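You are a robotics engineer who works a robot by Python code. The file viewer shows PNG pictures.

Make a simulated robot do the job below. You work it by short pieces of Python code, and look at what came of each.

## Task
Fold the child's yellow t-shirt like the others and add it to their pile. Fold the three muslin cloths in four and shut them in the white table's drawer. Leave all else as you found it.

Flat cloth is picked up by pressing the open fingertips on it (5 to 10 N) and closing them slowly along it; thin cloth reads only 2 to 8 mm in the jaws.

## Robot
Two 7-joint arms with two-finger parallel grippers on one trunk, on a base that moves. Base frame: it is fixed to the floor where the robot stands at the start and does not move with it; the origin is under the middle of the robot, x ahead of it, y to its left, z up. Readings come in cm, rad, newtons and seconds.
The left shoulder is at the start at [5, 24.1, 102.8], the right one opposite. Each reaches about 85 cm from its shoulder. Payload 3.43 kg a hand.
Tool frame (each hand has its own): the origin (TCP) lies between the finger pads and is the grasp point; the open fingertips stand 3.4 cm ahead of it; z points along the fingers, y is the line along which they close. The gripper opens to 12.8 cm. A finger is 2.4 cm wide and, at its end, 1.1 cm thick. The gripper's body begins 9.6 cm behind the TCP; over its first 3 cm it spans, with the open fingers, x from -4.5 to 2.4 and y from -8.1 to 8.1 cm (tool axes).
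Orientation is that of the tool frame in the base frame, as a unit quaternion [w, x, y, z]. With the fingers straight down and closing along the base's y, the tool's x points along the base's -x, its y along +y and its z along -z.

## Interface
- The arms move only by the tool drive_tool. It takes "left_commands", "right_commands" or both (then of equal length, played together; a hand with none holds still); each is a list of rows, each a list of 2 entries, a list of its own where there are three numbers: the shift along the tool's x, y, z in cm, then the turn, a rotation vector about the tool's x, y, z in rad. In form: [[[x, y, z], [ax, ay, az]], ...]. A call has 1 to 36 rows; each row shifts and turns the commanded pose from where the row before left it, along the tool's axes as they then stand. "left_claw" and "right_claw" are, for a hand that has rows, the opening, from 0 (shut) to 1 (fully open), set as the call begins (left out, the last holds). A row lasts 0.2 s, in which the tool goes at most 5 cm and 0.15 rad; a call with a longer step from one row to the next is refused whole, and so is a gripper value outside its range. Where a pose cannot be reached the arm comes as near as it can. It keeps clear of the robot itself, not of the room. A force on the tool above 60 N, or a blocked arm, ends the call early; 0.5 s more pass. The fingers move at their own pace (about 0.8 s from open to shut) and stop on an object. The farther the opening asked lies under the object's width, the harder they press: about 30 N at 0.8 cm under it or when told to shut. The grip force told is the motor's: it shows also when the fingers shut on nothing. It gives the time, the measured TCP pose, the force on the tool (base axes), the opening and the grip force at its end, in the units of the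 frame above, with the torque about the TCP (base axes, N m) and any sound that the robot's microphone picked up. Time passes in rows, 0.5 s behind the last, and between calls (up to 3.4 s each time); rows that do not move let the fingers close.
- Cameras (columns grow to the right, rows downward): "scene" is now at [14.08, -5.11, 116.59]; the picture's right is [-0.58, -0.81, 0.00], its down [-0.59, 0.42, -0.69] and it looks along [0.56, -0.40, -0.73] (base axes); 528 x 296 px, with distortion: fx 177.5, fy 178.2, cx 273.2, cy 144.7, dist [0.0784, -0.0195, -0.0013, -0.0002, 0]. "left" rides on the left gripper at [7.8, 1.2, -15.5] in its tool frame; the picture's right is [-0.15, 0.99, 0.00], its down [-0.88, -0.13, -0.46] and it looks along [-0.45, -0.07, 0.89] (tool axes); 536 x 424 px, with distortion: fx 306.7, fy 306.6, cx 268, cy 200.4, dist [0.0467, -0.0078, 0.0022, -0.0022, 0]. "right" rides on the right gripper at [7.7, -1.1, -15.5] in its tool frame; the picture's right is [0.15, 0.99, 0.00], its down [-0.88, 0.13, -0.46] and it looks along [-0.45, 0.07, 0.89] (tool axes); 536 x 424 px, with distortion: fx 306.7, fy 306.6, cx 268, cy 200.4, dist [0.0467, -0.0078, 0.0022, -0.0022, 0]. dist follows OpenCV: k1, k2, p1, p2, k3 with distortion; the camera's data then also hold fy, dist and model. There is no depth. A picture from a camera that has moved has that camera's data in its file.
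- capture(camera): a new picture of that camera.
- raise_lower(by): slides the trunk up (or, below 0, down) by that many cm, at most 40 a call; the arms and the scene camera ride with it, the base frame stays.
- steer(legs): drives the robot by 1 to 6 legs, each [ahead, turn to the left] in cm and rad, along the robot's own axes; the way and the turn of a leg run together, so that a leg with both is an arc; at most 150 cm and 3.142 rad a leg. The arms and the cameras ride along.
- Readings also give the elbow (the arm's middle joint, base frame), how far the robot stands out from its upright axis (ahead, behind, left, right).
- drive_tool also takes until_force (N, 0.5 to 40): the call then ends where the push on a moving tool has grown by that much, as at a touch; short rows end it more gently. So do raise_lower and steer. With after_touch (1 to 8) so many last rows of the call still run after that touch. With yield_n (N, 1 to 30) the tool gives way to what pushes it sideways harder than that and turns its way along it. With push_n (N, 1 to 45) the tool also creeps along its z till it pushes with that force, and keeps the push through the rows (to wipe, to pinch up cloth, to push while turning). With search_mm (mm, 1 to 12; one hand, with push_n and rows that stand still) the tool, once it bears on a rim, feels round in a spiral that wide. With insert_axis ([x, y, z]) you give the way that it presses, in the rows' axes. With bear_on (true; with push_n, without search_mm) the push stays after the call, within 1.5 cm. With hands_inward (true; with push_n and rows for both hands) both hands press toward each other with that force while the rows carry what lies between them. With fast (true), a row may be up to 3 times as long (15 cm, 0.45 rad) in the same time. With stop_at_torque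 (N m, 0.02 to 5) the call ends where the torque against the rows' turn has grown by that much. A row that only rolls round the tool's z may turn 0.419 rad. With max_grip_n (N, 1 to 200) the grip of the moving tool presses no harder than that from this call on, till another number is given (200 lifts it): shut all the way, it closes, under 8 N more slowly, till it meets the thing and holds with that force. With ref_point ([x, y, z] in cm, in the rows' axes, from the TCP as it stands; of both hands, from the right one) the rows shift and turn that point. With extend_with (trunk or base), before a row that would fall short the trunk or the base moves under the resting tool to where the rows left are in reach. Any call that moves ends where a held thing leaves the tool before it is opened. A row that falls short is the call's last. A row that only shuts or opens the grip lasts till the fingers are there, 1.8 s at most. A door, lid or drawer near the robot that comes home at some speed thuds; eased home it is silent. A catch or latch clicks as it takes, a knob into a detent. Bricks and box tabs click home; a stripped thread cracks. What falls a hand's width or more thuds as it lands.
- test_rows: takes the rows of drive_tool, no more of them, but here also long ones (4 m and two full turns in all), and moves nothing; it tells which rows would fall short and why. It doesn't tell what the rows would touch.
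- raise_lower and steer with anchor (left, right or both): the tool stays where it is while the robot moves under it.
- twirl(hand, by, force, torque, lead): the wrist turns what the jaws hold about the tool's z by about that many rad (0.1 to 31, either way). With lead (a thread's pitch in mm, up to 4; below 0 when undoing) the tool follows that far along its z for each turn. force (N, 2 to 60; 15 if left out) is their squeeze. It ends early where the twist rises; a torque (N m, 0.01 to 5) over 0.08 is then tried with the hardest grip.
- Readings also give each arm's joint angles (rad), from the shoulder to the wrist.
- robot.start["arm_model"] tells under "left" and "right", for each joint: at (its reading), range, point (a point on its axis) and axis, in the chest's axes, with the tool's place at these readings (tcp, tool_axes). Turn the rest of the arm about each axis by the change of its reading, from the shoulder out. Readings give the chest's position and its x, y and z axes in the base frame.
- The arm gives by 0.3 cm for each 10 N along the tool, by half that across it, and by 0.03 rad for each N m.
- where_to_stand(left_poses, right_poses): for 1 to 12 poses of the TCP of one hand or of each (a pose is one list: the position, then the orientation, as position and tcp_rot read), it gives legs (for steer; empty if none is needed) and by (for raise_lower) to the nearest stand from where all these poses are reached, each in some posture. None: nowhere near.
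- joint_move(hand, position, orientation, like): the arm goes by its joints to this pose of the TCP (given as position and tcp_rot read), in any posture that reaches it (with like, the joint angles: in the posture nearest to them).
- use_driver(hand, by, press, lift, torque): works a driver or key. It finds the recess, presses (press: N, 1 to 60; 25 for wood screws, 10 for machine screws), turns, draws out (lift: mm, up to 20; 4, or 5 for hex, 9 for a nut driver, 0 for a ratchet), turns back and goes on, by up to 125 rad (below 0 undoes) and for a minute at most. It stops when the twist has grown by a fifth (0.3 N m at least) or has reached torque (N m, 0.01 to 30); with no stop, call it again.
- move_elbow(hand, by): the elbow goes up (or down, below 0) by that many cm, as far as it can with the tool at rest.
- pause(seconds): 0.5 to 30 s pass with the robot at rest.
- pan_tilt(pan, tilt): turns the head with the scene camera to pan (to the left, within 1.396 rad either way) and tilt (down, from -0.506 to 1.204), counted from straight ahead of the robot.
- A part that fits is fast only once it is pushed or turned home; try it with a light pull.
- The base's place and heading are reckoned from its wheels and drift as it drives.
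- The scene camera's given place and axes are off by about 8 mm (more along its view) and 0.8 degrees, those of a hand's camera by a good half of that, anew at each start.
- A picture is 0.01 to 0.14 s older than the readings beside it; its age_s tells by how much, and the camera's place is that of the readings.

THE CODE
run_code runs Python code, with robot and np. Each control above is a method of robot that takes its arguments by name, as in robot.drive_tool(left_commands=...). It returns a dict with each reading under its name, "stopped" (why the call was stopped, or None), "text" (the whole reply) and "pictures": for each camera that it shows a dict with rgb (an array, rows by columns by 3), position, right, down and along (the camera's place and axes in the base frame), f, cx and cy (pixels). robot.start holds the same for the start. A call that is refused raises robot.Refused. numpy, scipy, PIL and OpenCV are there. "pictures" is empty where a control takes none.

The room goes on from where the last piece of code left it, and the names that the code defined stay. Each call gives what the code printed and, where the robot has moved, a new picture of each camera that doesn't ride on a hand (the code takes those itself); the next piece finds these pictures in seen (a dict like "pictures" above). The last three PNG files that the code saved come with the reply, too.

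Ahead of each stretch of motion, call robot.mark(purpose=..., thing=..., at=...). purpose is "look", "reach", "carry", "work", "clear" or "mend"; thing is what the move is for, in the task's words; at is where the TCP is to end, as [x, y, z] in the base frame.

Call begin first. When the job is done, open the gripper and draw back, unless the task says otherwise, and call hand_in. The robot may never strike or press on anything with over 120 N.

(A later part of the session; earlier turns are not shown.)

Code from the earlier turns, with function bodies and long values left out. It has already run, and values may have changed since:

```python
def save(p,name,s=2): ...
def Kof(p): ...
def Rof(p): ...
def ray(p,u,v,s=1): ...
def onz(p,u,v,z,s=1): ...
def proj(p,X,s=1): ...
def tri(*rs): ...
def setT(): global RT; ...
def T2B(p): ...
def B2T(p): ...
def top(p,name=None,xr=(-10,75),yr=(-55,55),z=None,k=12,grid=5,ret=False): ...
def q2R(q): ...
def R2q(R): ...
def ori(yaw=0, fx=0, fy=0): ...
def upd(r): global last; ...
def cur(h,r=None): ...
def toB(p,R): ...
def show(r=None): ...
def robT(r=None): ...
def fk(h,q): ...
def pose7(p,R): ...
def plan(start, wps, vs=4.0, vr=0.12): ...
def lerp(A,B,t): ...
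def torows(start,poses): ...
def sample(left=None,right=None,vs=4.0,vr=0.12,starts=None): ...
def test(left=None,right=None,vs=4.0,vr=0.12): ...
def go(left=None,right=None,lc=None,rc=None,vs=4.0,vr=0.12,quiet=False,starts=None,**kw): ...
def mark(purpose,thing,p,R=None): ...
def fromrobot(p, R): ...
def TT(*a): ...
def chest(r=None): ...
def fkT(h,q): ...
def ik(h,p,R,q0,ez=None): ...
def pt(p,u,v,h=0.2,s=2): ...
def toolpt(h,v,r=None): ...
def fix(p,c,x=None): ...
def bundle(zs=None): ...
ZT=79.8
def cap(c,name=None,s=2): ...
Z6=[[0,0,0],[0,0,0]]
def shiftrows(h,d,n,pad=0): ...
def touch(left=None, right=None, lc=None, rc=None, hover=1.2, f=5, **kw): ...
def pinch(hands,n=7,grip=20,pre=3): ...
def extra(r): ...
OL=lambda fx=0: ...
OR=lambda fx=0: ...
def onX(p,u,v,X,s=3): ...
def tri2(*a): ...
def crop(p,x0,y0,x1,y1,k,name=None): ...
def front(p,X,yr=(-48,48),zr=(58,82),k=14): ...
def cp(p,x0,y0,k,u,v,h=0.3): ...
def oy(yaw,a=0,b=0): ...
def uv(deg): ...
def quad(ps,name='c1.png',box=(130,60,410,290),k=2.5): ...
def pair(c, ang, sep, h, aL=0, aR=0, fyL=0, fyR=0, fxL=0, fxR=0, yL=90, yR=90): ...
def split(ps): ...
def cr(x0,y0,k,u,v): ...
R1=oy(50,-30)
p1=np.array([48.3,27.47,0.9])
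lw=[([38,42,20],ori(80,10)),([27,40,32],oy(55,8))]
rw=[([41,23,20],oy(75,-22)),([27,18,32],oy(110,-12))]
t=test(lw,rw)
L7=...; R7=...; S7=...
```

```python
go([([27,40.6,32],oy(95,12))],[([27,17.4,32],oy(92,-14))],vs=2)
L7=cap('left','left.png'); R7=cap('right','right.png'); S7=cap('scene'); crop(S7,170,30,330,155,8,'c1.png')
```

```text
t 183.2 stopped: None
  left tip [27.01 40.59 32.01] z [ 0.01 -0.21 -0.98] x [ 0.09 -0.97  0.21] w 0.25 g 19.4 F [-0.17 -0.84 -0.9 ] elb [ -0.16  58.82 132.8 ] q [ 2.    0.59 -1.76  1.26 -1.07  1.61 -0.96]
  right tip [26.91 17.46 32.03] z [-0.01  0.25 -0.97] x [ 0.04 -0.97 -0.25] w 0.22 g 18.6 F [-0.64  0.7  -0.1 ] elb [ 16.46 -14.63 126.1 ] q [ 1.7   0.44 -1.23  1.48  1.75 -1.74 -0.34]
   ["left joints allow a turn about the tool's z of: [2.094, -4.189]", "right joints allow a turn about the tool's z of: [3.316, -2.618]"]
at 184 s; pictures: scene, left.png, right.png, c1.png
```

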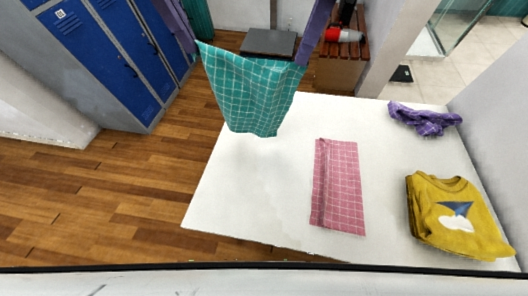

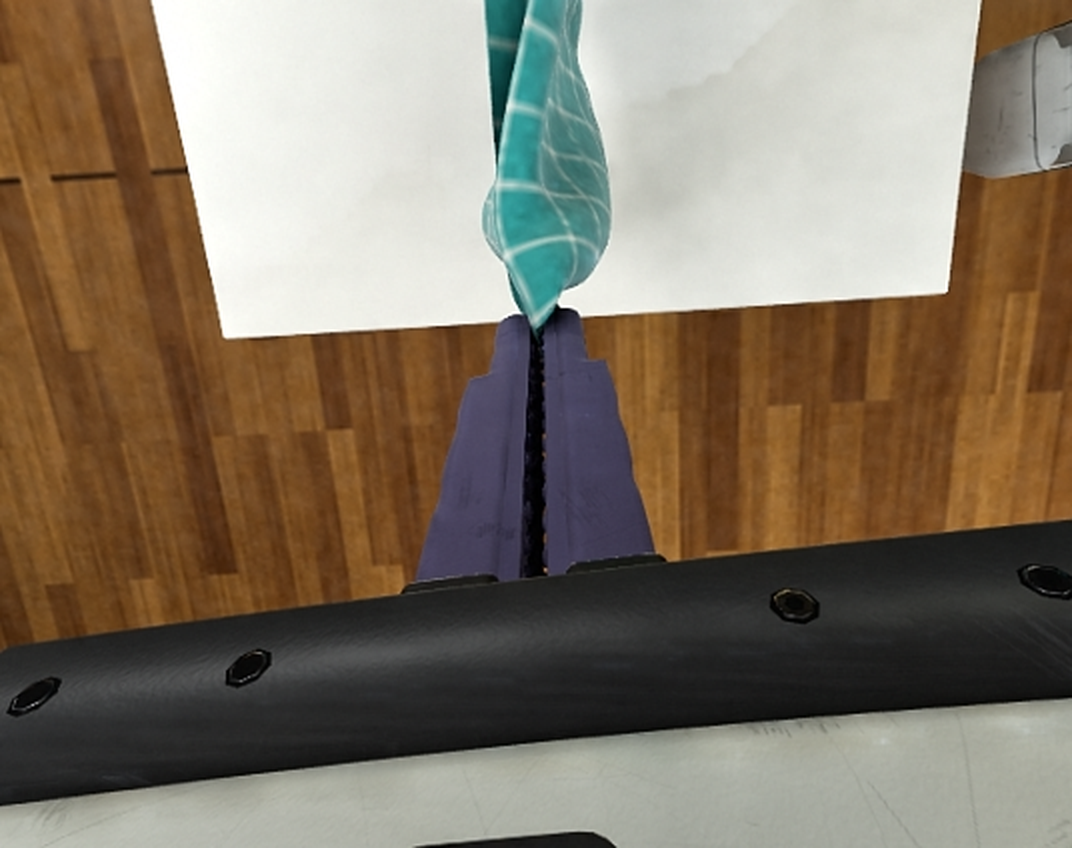

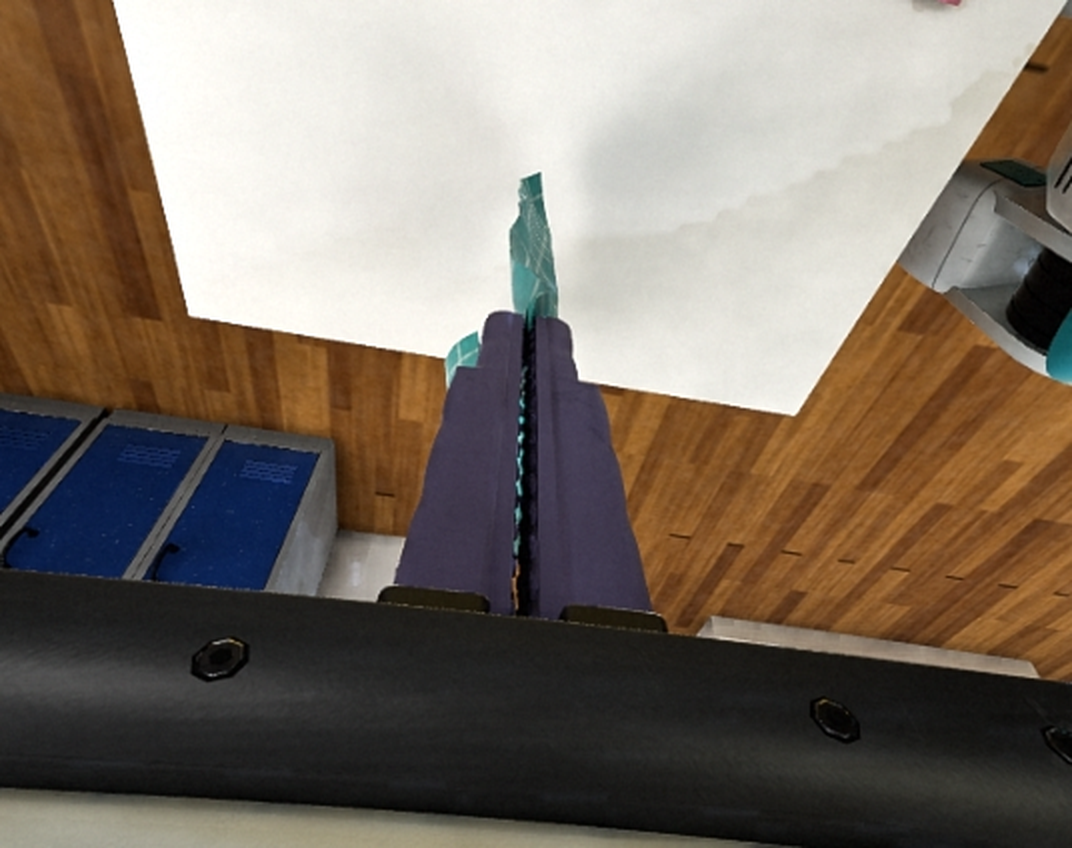

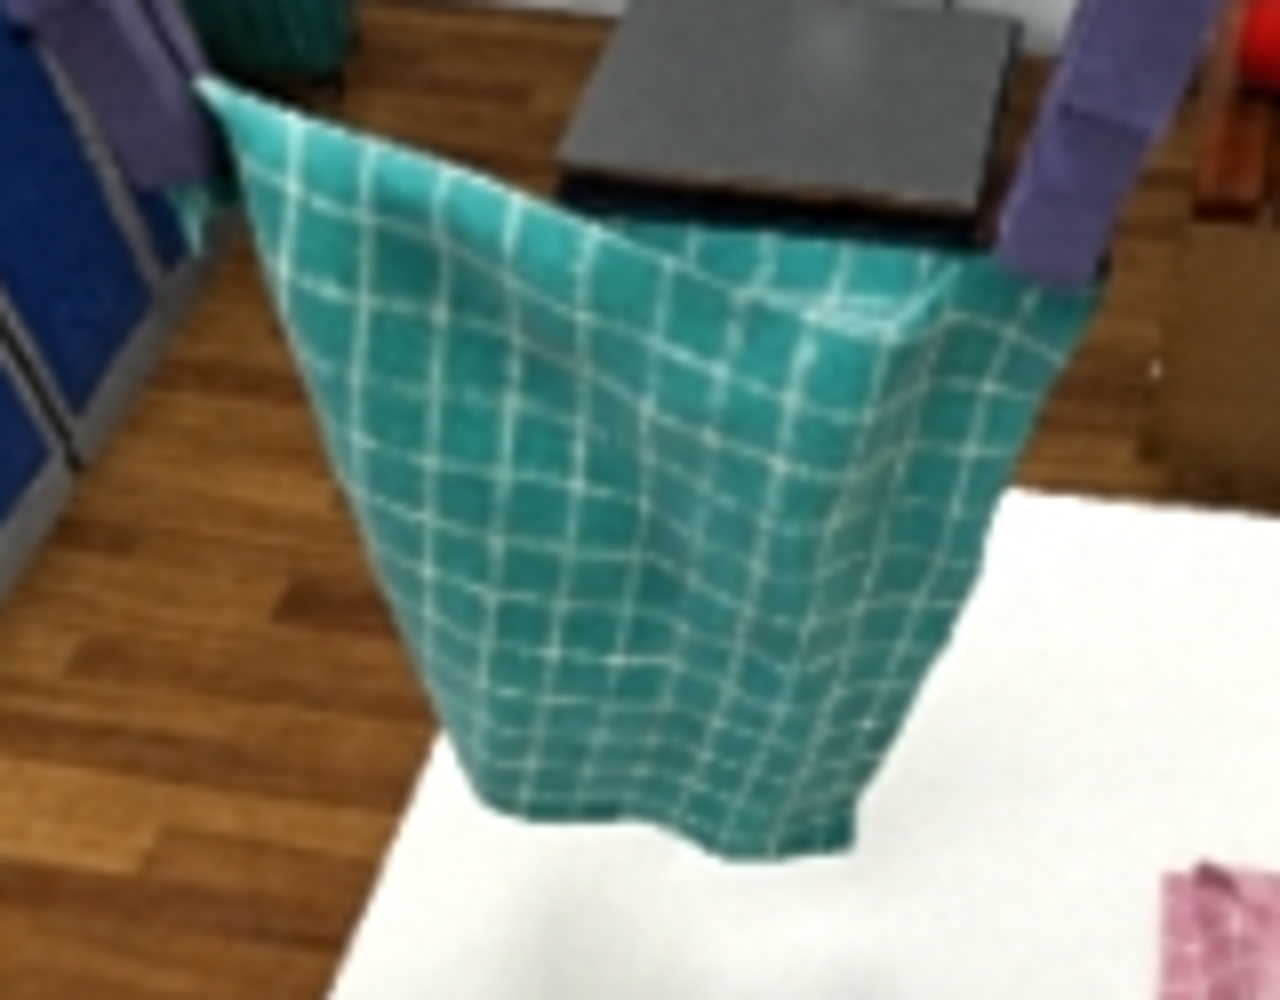

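```python
lw=[([27,41.2,32],oy(85,-30))]; rw=[([27,17.4,32],oy(95,-16))]
t=test(lw,rw)
if 'every row' in t['text']:
    go(lw,rw,vs=2)
    L7=cap('left','left.png'); R7=cap('right','right.png'); S7=cap('scene'); crop(S7,170,30,330,155,8,'c1.png')
```

```text
7 rows: every row is in reach
t 186.0 stopped: None
  left tip [27.02 41.02 32.03] z [ 0.05  0.5  -0.86] x [-0.08 -0.86 -0.5 ] w 0.25 g 19.2 F [ 1.49 -4.04  0.8 ] elb [  3.7   48.05 137.3 ] q [ 2.12  0.2  -1.98  1.33 -1.38  1.8  -0.87]
  right tip [27.04 17.63 31.99] z [-0.03  0.28 -0.96] x [ 0.09 -0.96 -0.28] w 0.23 g 18.4 F [-0.18  3.32 -0.7 ] elb [ 16.49 -14.95 125.6 ] q [ 1.68  0.45 -1.21  1.47  1.75 -1.72 -0.41]
   ["left joints allow a turn about the tool's z of: [2.094, -4.014]", "right joints allow a turn about the tool's z of: [3.491, -2.618]"]
at 187 s; pictures: scene, left.png, right.png, c1.png
```

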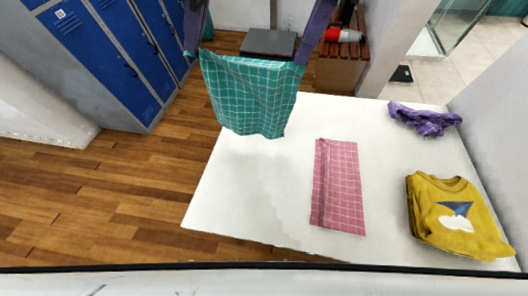

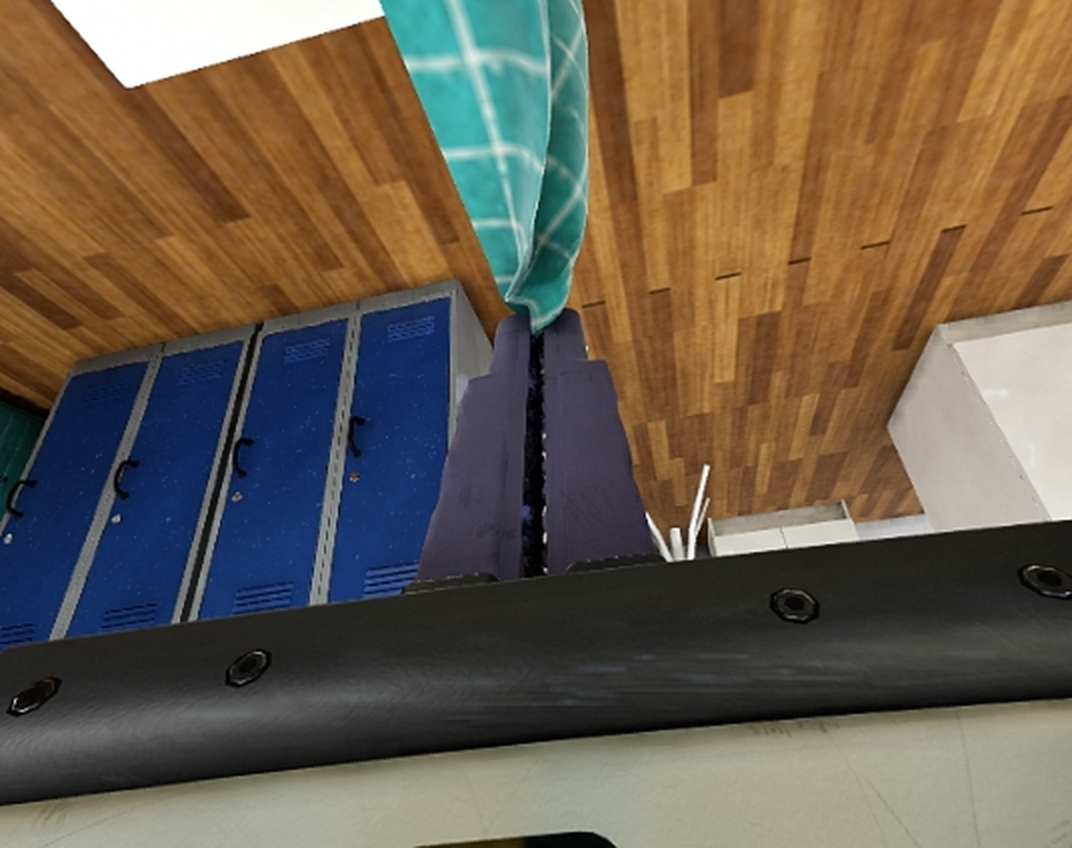

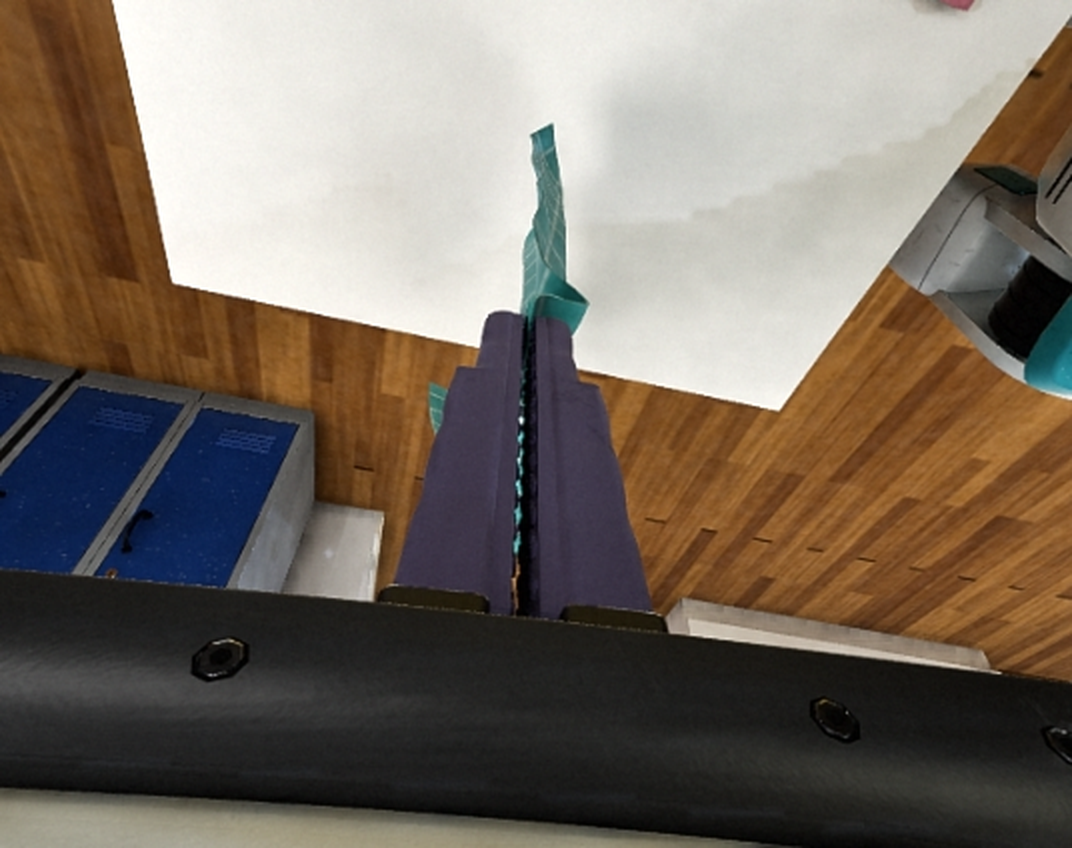

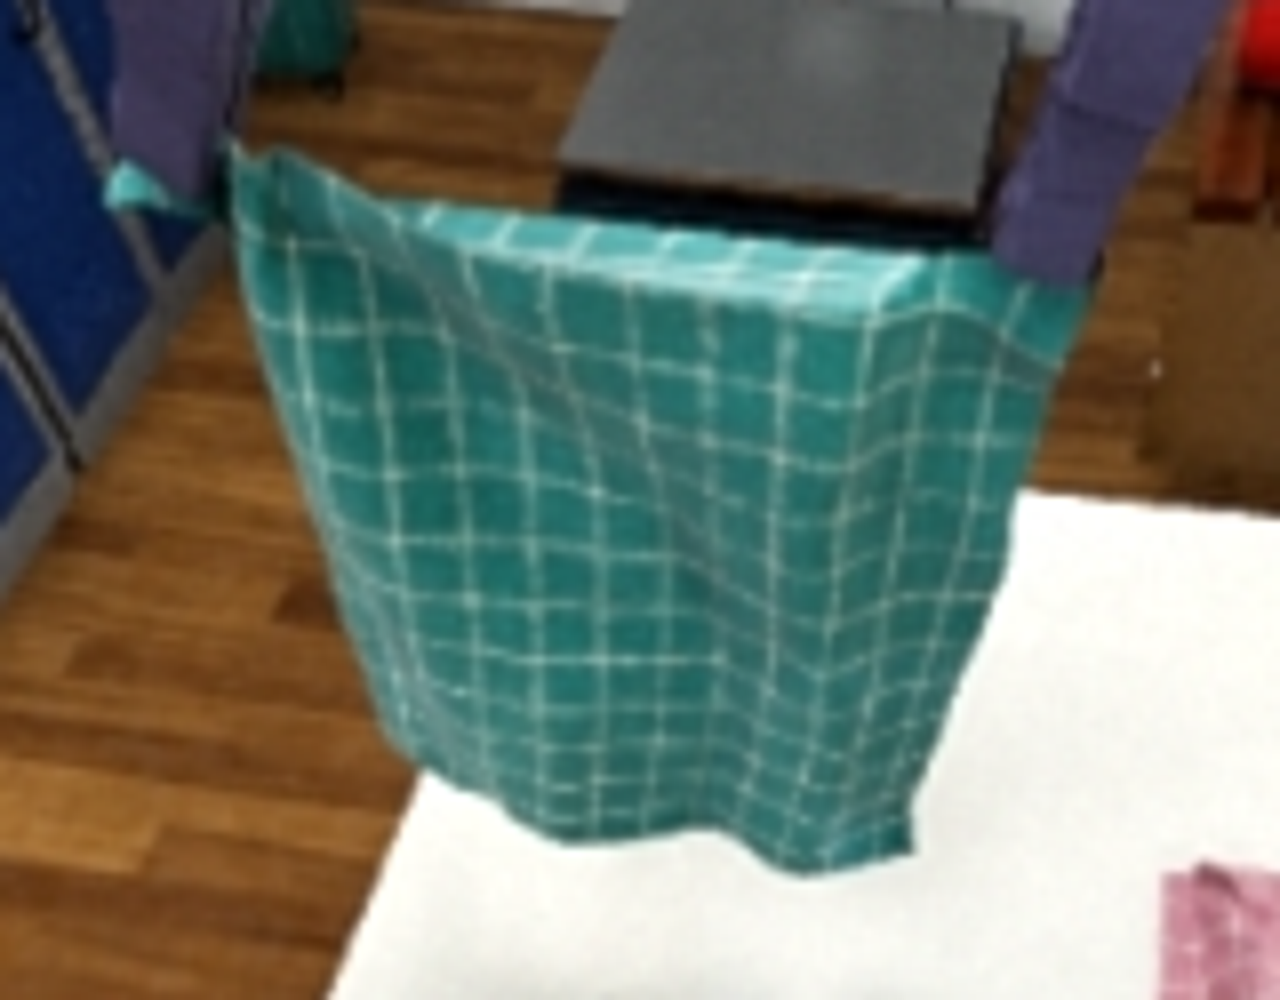

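```python
print(tri2((S7,*cr(170,30,8,912,853)),(R7,552,124,2)))
SEP=22.8; XM=14.2
for aL,aR in [(-28,-10),(-25,-6)]:
    K=dict(yL=100,yR=92)
    turn=[pair([24,30],25,SEP,32,-29,-14,**K),pair([20,32],50,SEP,31.5,aL,aR-2,**K),pair([16.5,34],72,SEP,30.5,aL,aR,**K),pair([XM,35],90,SEP,29.5,aL,aR,**K)]
    drag=[pair([XM,32],90,SEP,26.5,aL,aR,**K),pair([XM,24],90,SEP,22,aL,aR,**K),pair([XM,15],90,SEP,17,aL,aR,**K),pair([XM,7],90,SEP,12,aL,aR,-5,**K)]
    back_=[pair([XM,14],90,SEP,10,aL,aR,**K),pair([XM,24],90,SEP,1.5,aL/2,aR,**K)]
    test(*split(turn+drag+back_))
```

```text
(array([26.02, 19.63,  5.97]), [0.04, 0.04])
29 rows: right hand would fall short: row 13, 14, 15 (row 13: the arm would meet the robot's body; short by 0.5 cm and 0.035 rad; another posture of the arm reaches the last pose; with extend_with the robot looks for a place from which the rows are in reach)
29 rows: right hand would fall short: row 14, 15 (row 14: the arm would meet the robot's body; short by 1.1 cm and 0.07 rad; another posture of the arm reaches the last pose; with extend_with the robot looks for a place from which the rows are in reach)
at 187 s; pictures: scene
```

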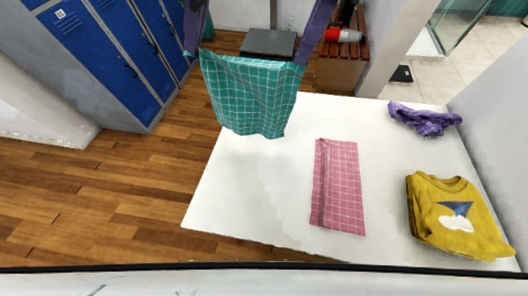

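```python
aL,aR=-28,-10
turn=[pair([24,30],25,SEP,32,-29,-14,**K),pair([20,32],50,SEP,31.5,aL,aR-2,0,5,**K),pair([16.5,34],72,SEP,30.5,aL,aR,0,12,**K),pair([XM,35],90,SEP,29,aL,aR,0,15,**K)]
drag=[pair([XM,32],90,SEP,25.5,aL,aR,0,12,**K),pair([XM,24],90,SEP,21,aL,aR,0,8,**K),pair([XM,15],90,SEP,16.5,aL,aR,0,4,**K),pair([XM,7],90,SEP,12,aL,aR,-5,0,**K)]
t=test(*split(turn+drag))
if 'every row' in t['text']:
    mark('work','teal muslin cloth',drag[-1][1][0],drag[-1][1][1])
    go(*split(turn+drag),vs=3,vr=0.13)
    L7=cap('left','left.png'); R7=cap('right','right.png'); S7=cap('scene','scene.png',3)
```

```text
24 rows: every row is in reach
t 192.6 stopped: None
  left tip [ 2.78  7.15 12.08] z [-0.46 -0.16 -0.87] x [ 0.87  0.12 -0.48] w 0.25 g 19.6 F [ 0.31 -3.37  0.  ] elb [  7.83  36.2  130.8 ] q [ 1.91 -0.21 -2.12  1.53 -0.55  1.03  1.19]
  right tip [25.66  6.73 12.09] z [-0.17 -0.01 -0.98] x [ 0.98  0.03 -0.17] w 0.22 g 18.6 F [-0.9  -1.17 -0.3 ] elb [ 15.21 -18.92 117.4 ] q [ 1.39  0.58 -1.42  1.54  1.57 -1.7  -2.05]
   ["left joints allow a turn about the tool's z of: [4.538, -0.698]", "right joints allow a turn about the tool's z of: [5.061, -0.873]"]
at 193 s; pictures: scene, left.png, right.png, scene.png
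```

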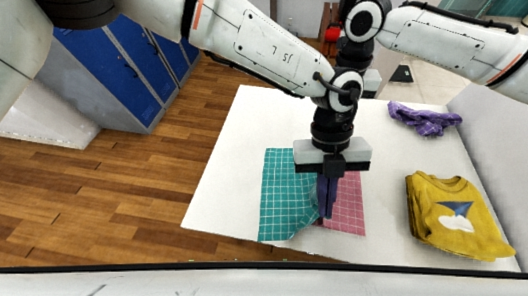

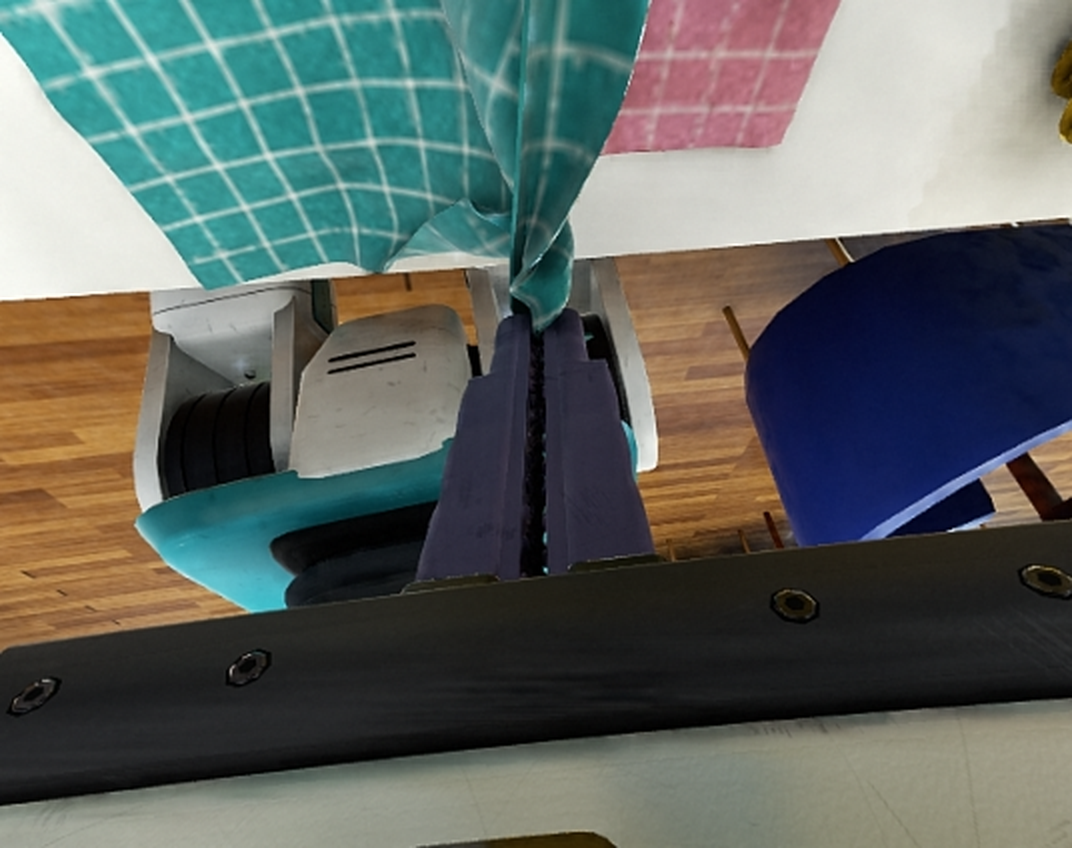

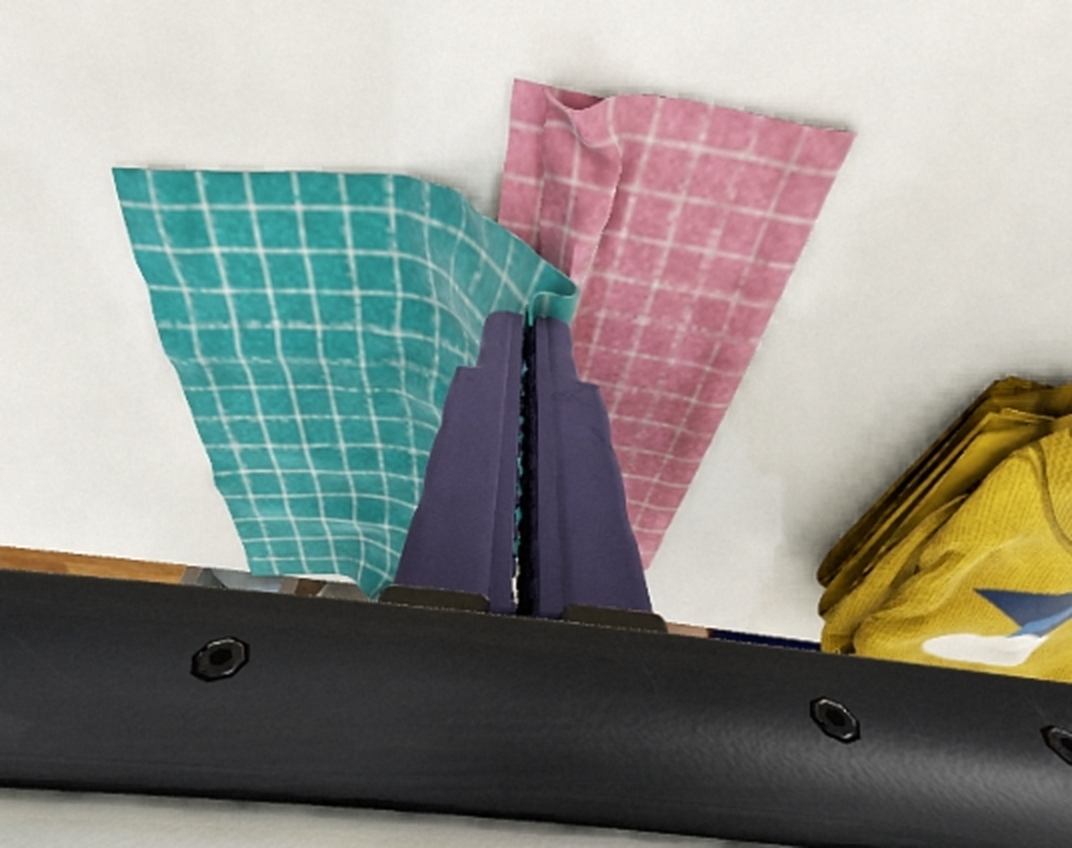

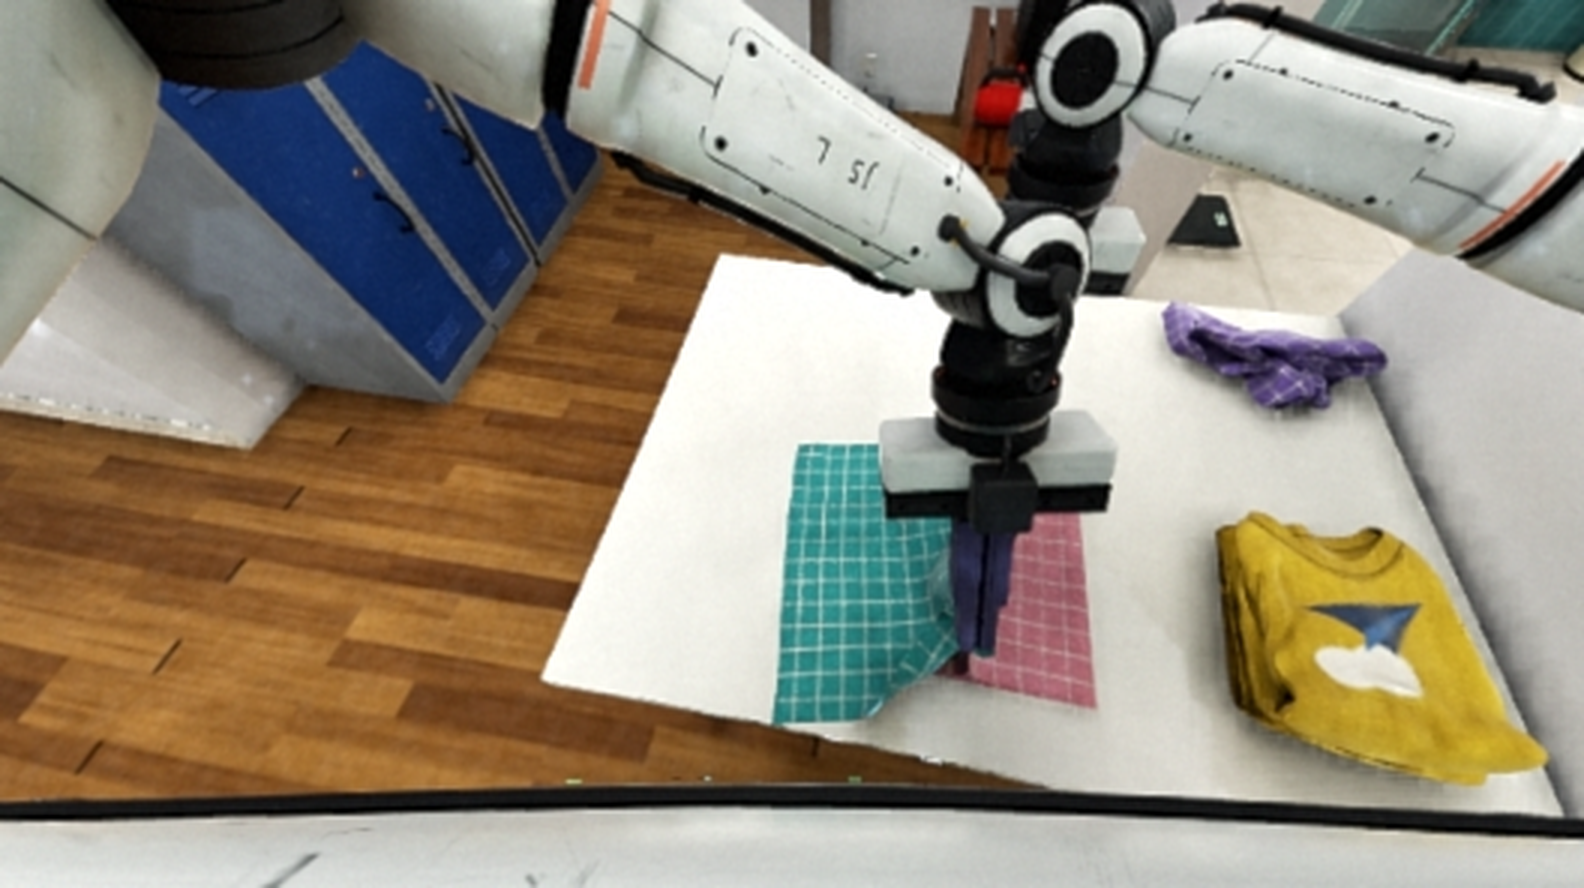

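```python
cn=pt(L7,205,290,.2); cf=pt(R7,112,168,.2); print(cn,pt(S7,775,722,.2,3),cf,pt(S7,798,445,.2,3),np.linalg.norm(cf-cn),pt(R7,395,175,.2),pt(L7,335,265,.2))
Lchair=L7
for uvp in [(745,380),(805,545),(860,540),(1072,425),(1072,228),(860,258)]:
    print(uvp,[B2T(onz(L7,*uvp,z,2))[:2] for z in (45,65,85)])
print('legs',B2T(onz(L7,726,308,0,2)),B2T(onz(L7,768,512,0,2)))
```

```text
[-4.55 21.92] [-4.48 21.87] [24.05 25.51] [23.93 25.48] 28.819725889260944 [26.2  13.23] [-3.49 15.48]
(745, 380) [array([-67.37, -40.58]), array([-38.73, -23.62]), array([-10.08,  -6.67])]
(805, 545) [array([-158.61,  -90.24]), array([-99.4 , -56.65]), array([-40.2 , -23.06])]
(860, 540) [array([-160.59, -109.25]), array([-100.72,  -69.29]), array([-40.85, -29.33])]
(1072, 425) [array([ -99.12, -130.87]), array([-59.84, -83.67]), array([-20.56, -36.47])]
(1072, 228) [array([-37.76, -79.71]), array([-19.04, -49.65]), array([ -0.31, -19.58])]
(860, 258) [array([-40.04, -48.59]), array([-20.55, -28.95]), array([-1.06, -9.31])]
legs [-97.82 -62.05   0.  ] [-240.02 -125.95    0.  ]
at 193 s; pictures: none, as the robot has not moved
```

```python
ANG=97.2; n_=uv(ANG); c_=np.array([10.7,21.7])
K2=dict(yL=115,yR=100)
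fb=[pair([13,10],92,SEP,11.5,-28,-10,yL=106,yR=94),pair([12,15],95,SEP,9.5,-28,-10,yL=112,yR=97),pair(c_-1.5*n_,ANG,SEP,6,-26,-10,**K2),pair(c_+1.3*n_,ANG,SEP,2.6,-24,-10,**K2)]
fb2=[pair(c_+1.0*n_,ANG,SEP,1.9,-24,-10,**K2),pair(c_-0.2*n_,ANG,SEP,1.2,-22,-10,**K2)]
t=test(*split(fb+fb2))
if 'every row' in t['text']:
    mark('work','teal muslin cloth',fb2[-1][1][0],fb2[-1][1][1])
    go(*split(fb),vs=2.5,quiet=True); L6=cap('left'); R6=cap('right')
    go(*split(fb2),vs=0.8)
    L7=cap('left','left.png'); R7=cap('right','right.png'); quad([L6,R6],box=(130,0,470,280),k=2)
```

```text
7 rows: every row is in reach
   ["left joints allow a turn about the tool's z of: [4.887, -1.571]", "right joints allow a turn about the tool's z of: [5.236, -0.698]"]
t 196.3 stopped: None
  left tip [-0.54 20.11  1.41] z [-0.32 -0.2  -0.93] x [ 0.78  0.5  -0.38] w 0.26 g 19.7 F [2.12 1.39 7.8 ] elb [  7.57  40.91 132.  ] q [ 1.96 -0.07 -2.53  1.99 -0.7   0.42  1.48]
  right tip [21.98 22.93  1.2 ] z [-0.17 -0.05 -0.98] x [ 0.94  0.29 -0.18] w 0.22 g 18.3 F [-1.04 -0.36  0.1 ] elb [ 15.4   -3.28 112.1 ] q [ 1.25  0.07 -1.55  1.13  1.42 -1.54 -2.2 ]
   ["left joints allow a turn about the tool's z of: [4.887, -1.571]", "right joints allow a turn about the tool's z of: [5.236, -0.698]"]
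at 196 s; pictures: scene, left.png, right.png, c1.png
```

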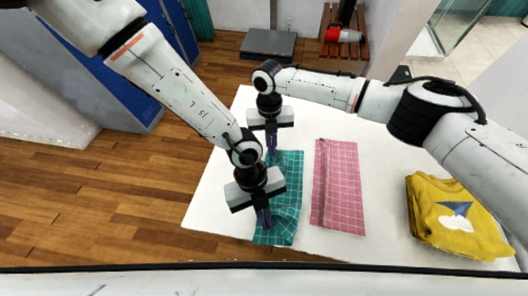

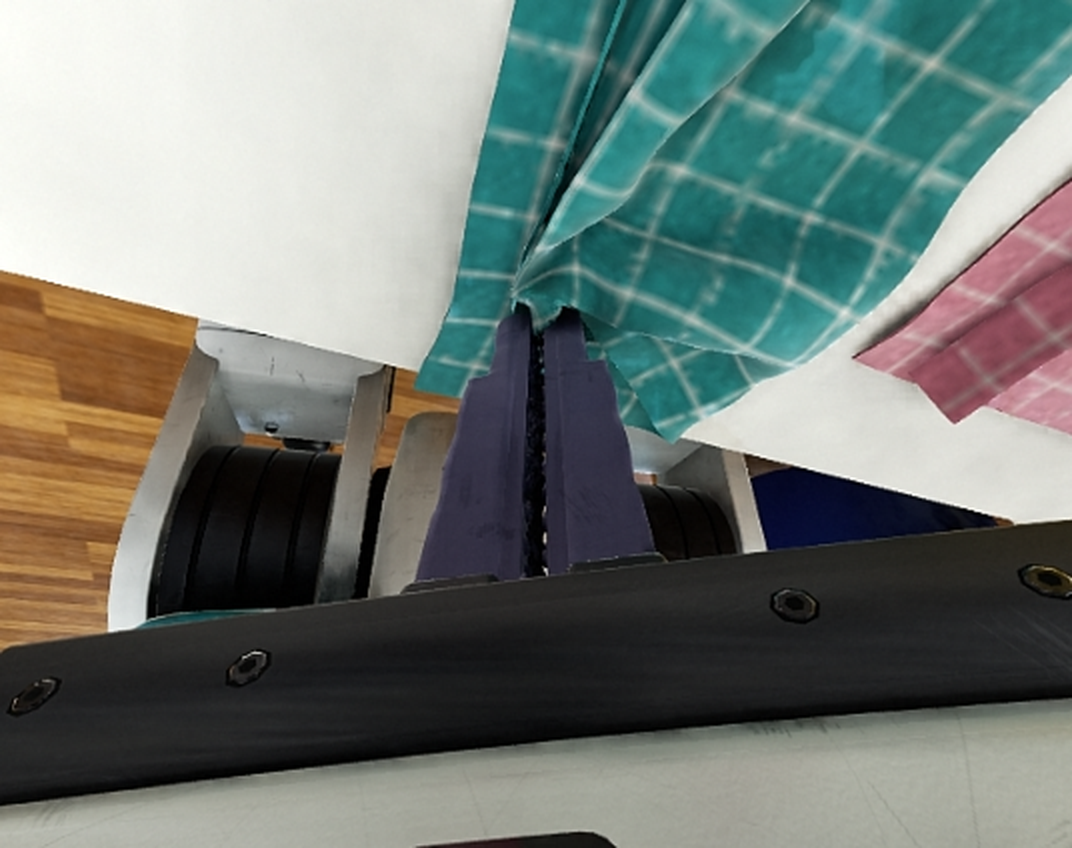

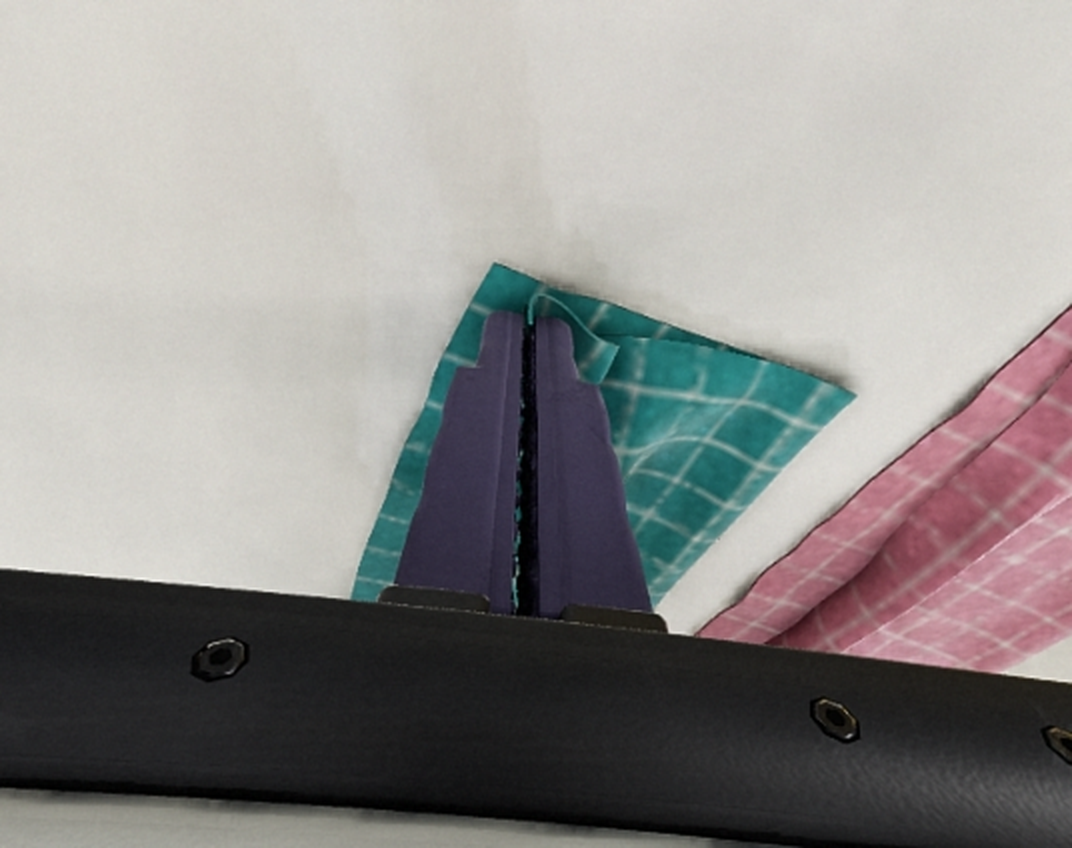

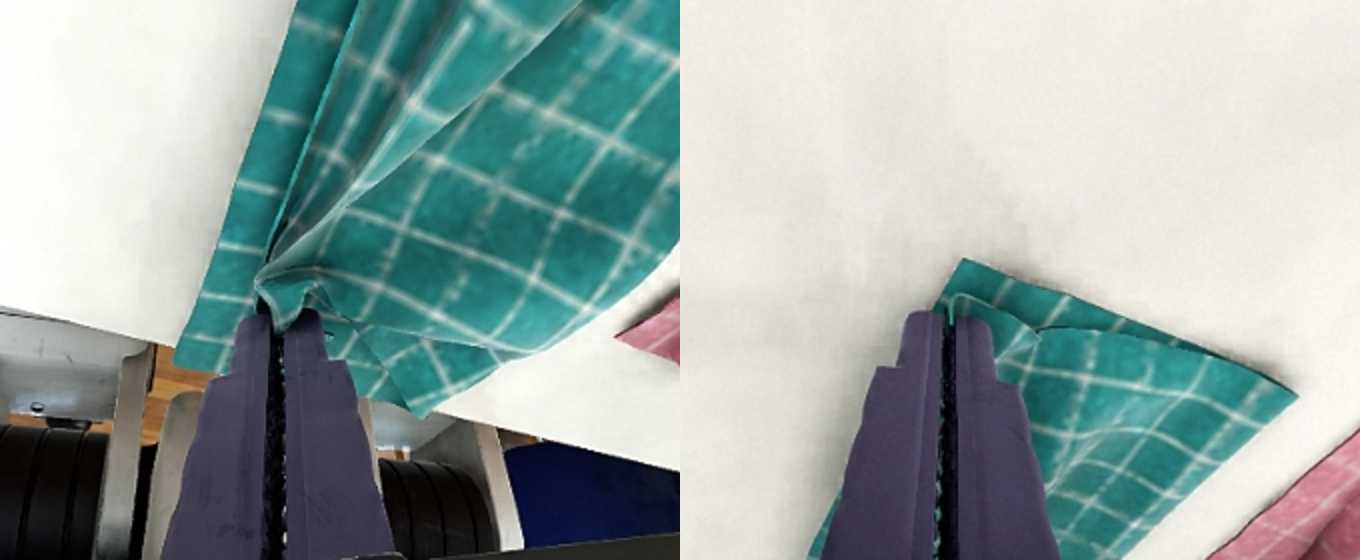

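```python
mark('clear','teal muslin cloth',[24,10,18])
a,Ra=cur('left'); b,Rb=cur('right')
r=upd(robot.drive_tool(left_commands=shiftrows('left',[0,0,0.3],1),right_commands=[Z6],left_claw=5/12.8,right_claw=5/12.8))
lw=[(a+[0,0,5],Ra),([4,30,15],oy(150,0))]; rw=[(b+[0,0,5],Rb),([22,10,16],oy(135,0))]
t=test(lw,rw)
if 'every row' in t['text']:
    go(lw,rw)
    L7=cap('left','left.png'); R7=cap('right','right.png'); S7=cap('scene'); top(S7,'top.png',xr=(-8,36),yr=(-10,36),z=ZT+.5,k=22)
```

```text
11 rows: every row is in reach
t 200.0 stopped: None
  left tip [ 4.03 29.92 15.  ] z [-0. -0. -1.] x [ 0.87 -0.5   0.  ] w 4.98 g 0.1 F [ 1.    1.44 -2.1 ] elb [ -2.39  49.15 144.  ] q [ 2.44  0.25 -2.39  2.34 -1.1   0.7   0.81]
  right tip [22.    9.99 16.12] z [ 0.  0. -1.] x [ 0.7  -0.71  0.  ] w 5.0 g 0.0 F [ 0.29 -0.64 -0.7 ] elb [ 15.34 -18.97 118.2 ] q [ 1.42  0.58 -1.35  1.85  1.48 -1.74 -0.94]
   ["left joints allow a turn about the tool's z of: [4.014, -2.443]", "right joints allow a turn about the tool's z of: [4.014, -1.92]"]
at 200 s; pictures: scene, left.png, right.png, top.png
```

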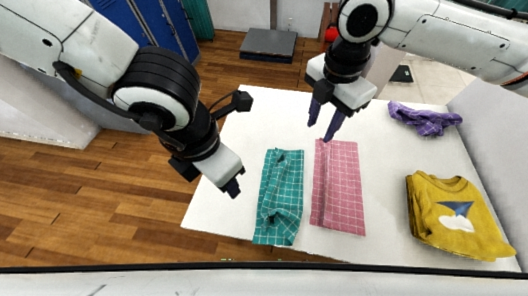

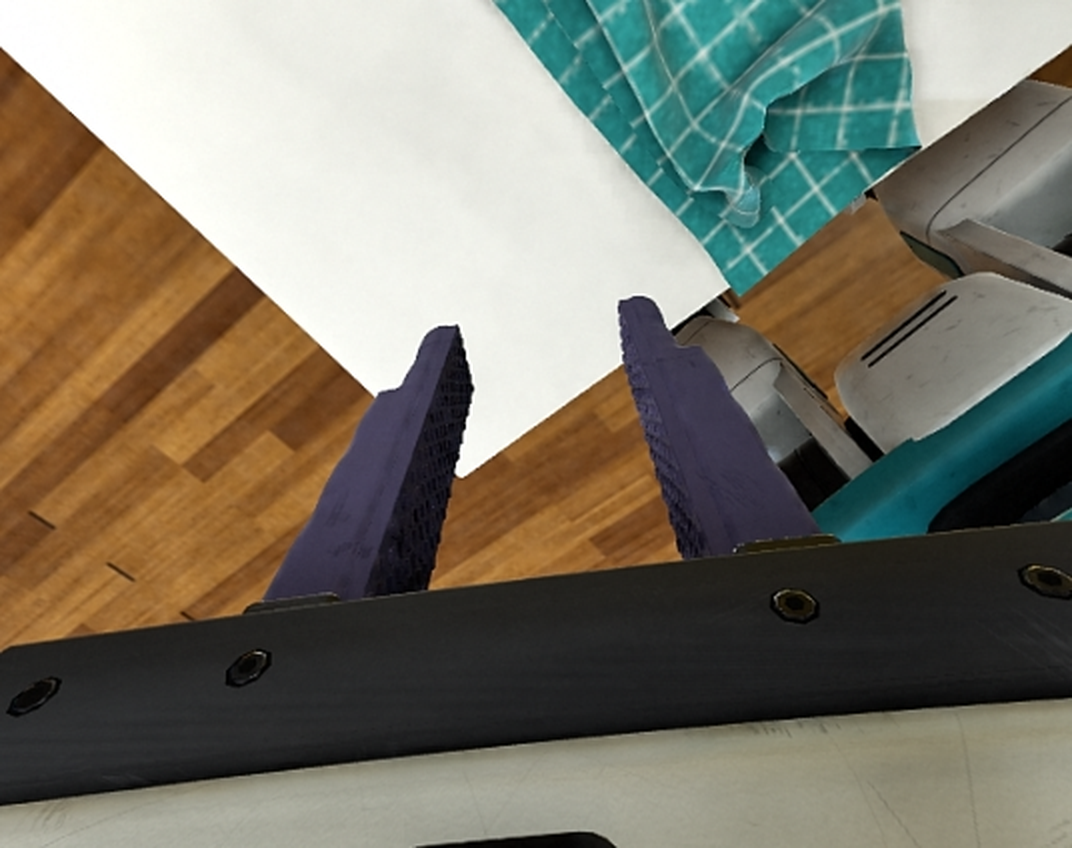

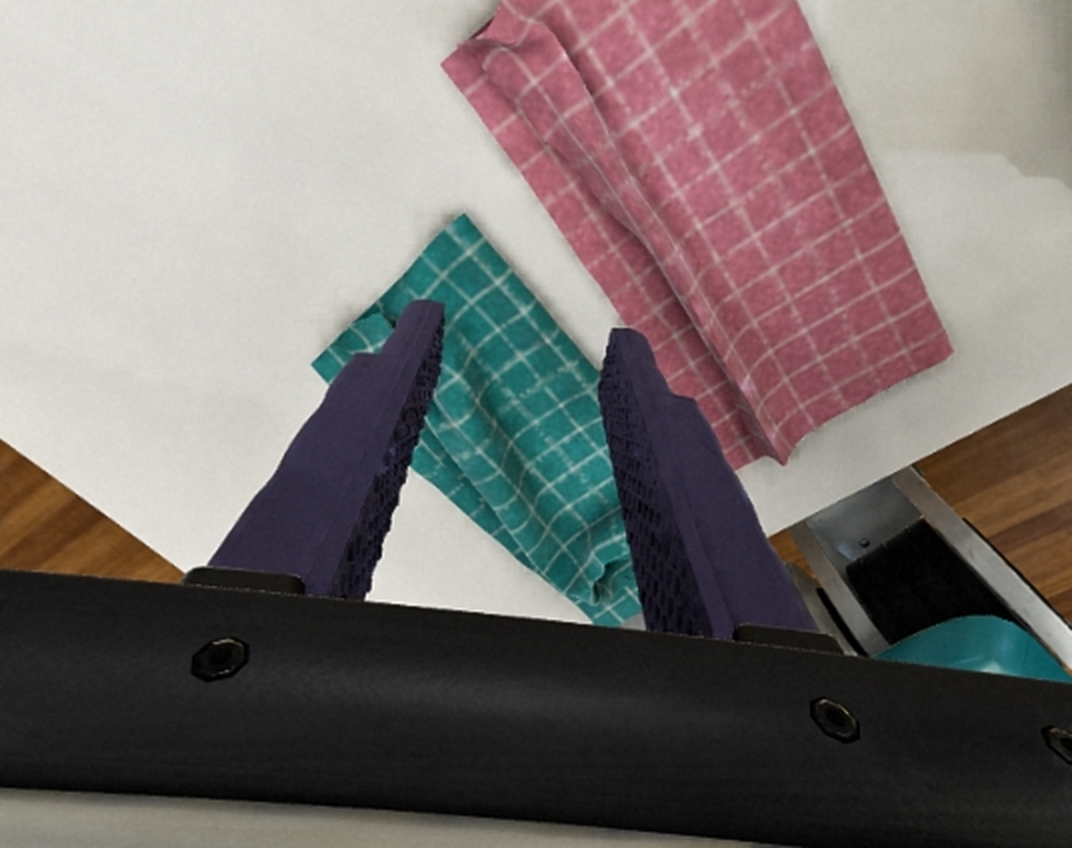

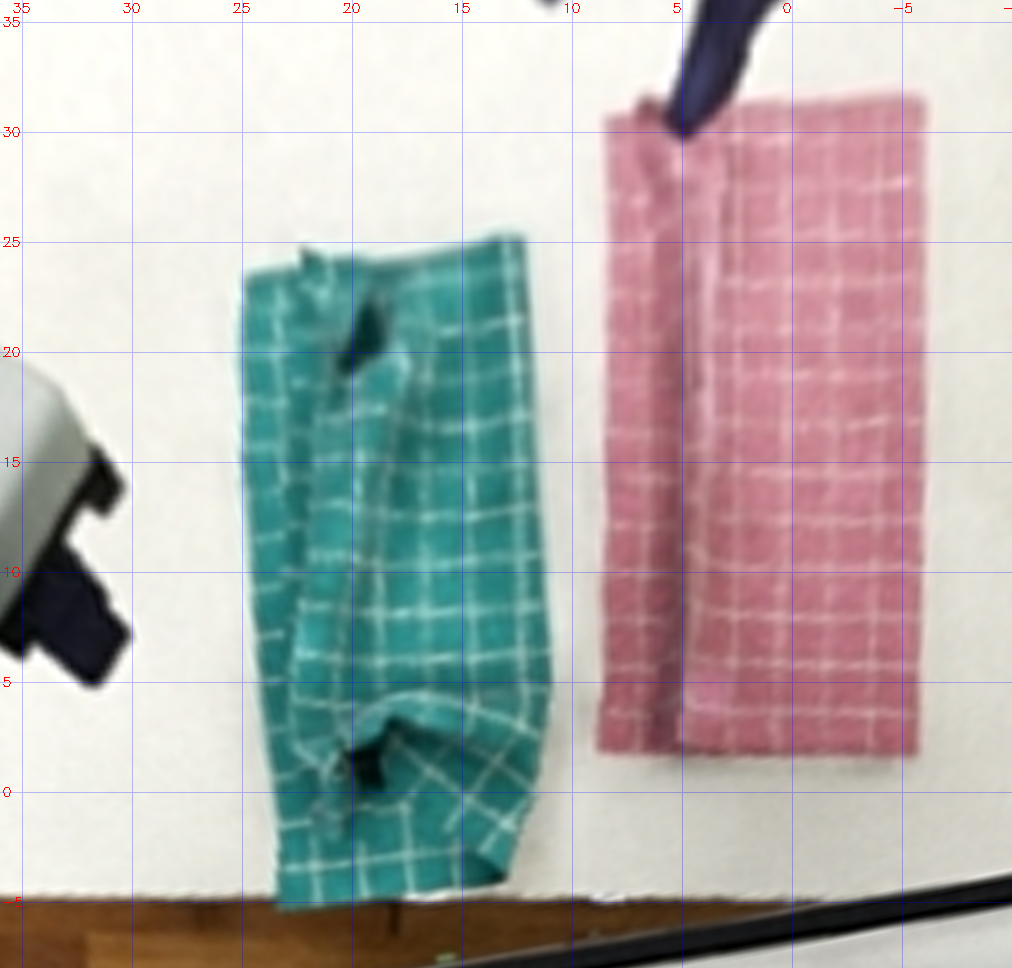

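```python
mark('mend','teal muslin cloth',[22,23,0.5],oy(185,-8))
lw=[([-3.5,22.5,7],oy(183,-22))]; rw=[([22,24,7],oy(183,-8))]
t=test(lw,rw)
if 'every row' in t['text']:
    go(lw,rw,lc=3.4,rc=3.4)
    L7=cap('left','left.png'); R7=cap('right','right.png')
```

```text
8 rows: every row is in reach
t 202.1 stopped: None
  left tip [-3.53 22.51  6.98] z [-0.38 -0.01 -0.93] x [ 0.93  0.05 -0.38] w 3.38 g 0.2 F [-1.43 -0.97  0.3 ] elb [  6.02  41.2  135.6 ] q [ 2.08 -0.05 -2.38  2.08 -0.77  0.69  1.2 ]
  right tip [21.99 24.01  6.89] z [-0.15 -0.01 -0.99] x [ 0.99  0.05 -0.15] w 3.39 g 0.0 F [ 0.41 -0.91  0.1 ] elb [ 16.21  -4.11 114.4 ] q [ 1.32  0.1  -1.48  1.24  1.45 -1.61 -1.89]
   ["left joints allow a turn about the tool's z of: [4.538, -1.222]", "right joints allow a turn about the tool's z of: [4.887, -1.047]"]
at 202 s; pictures: scene, left.png, right.png
```

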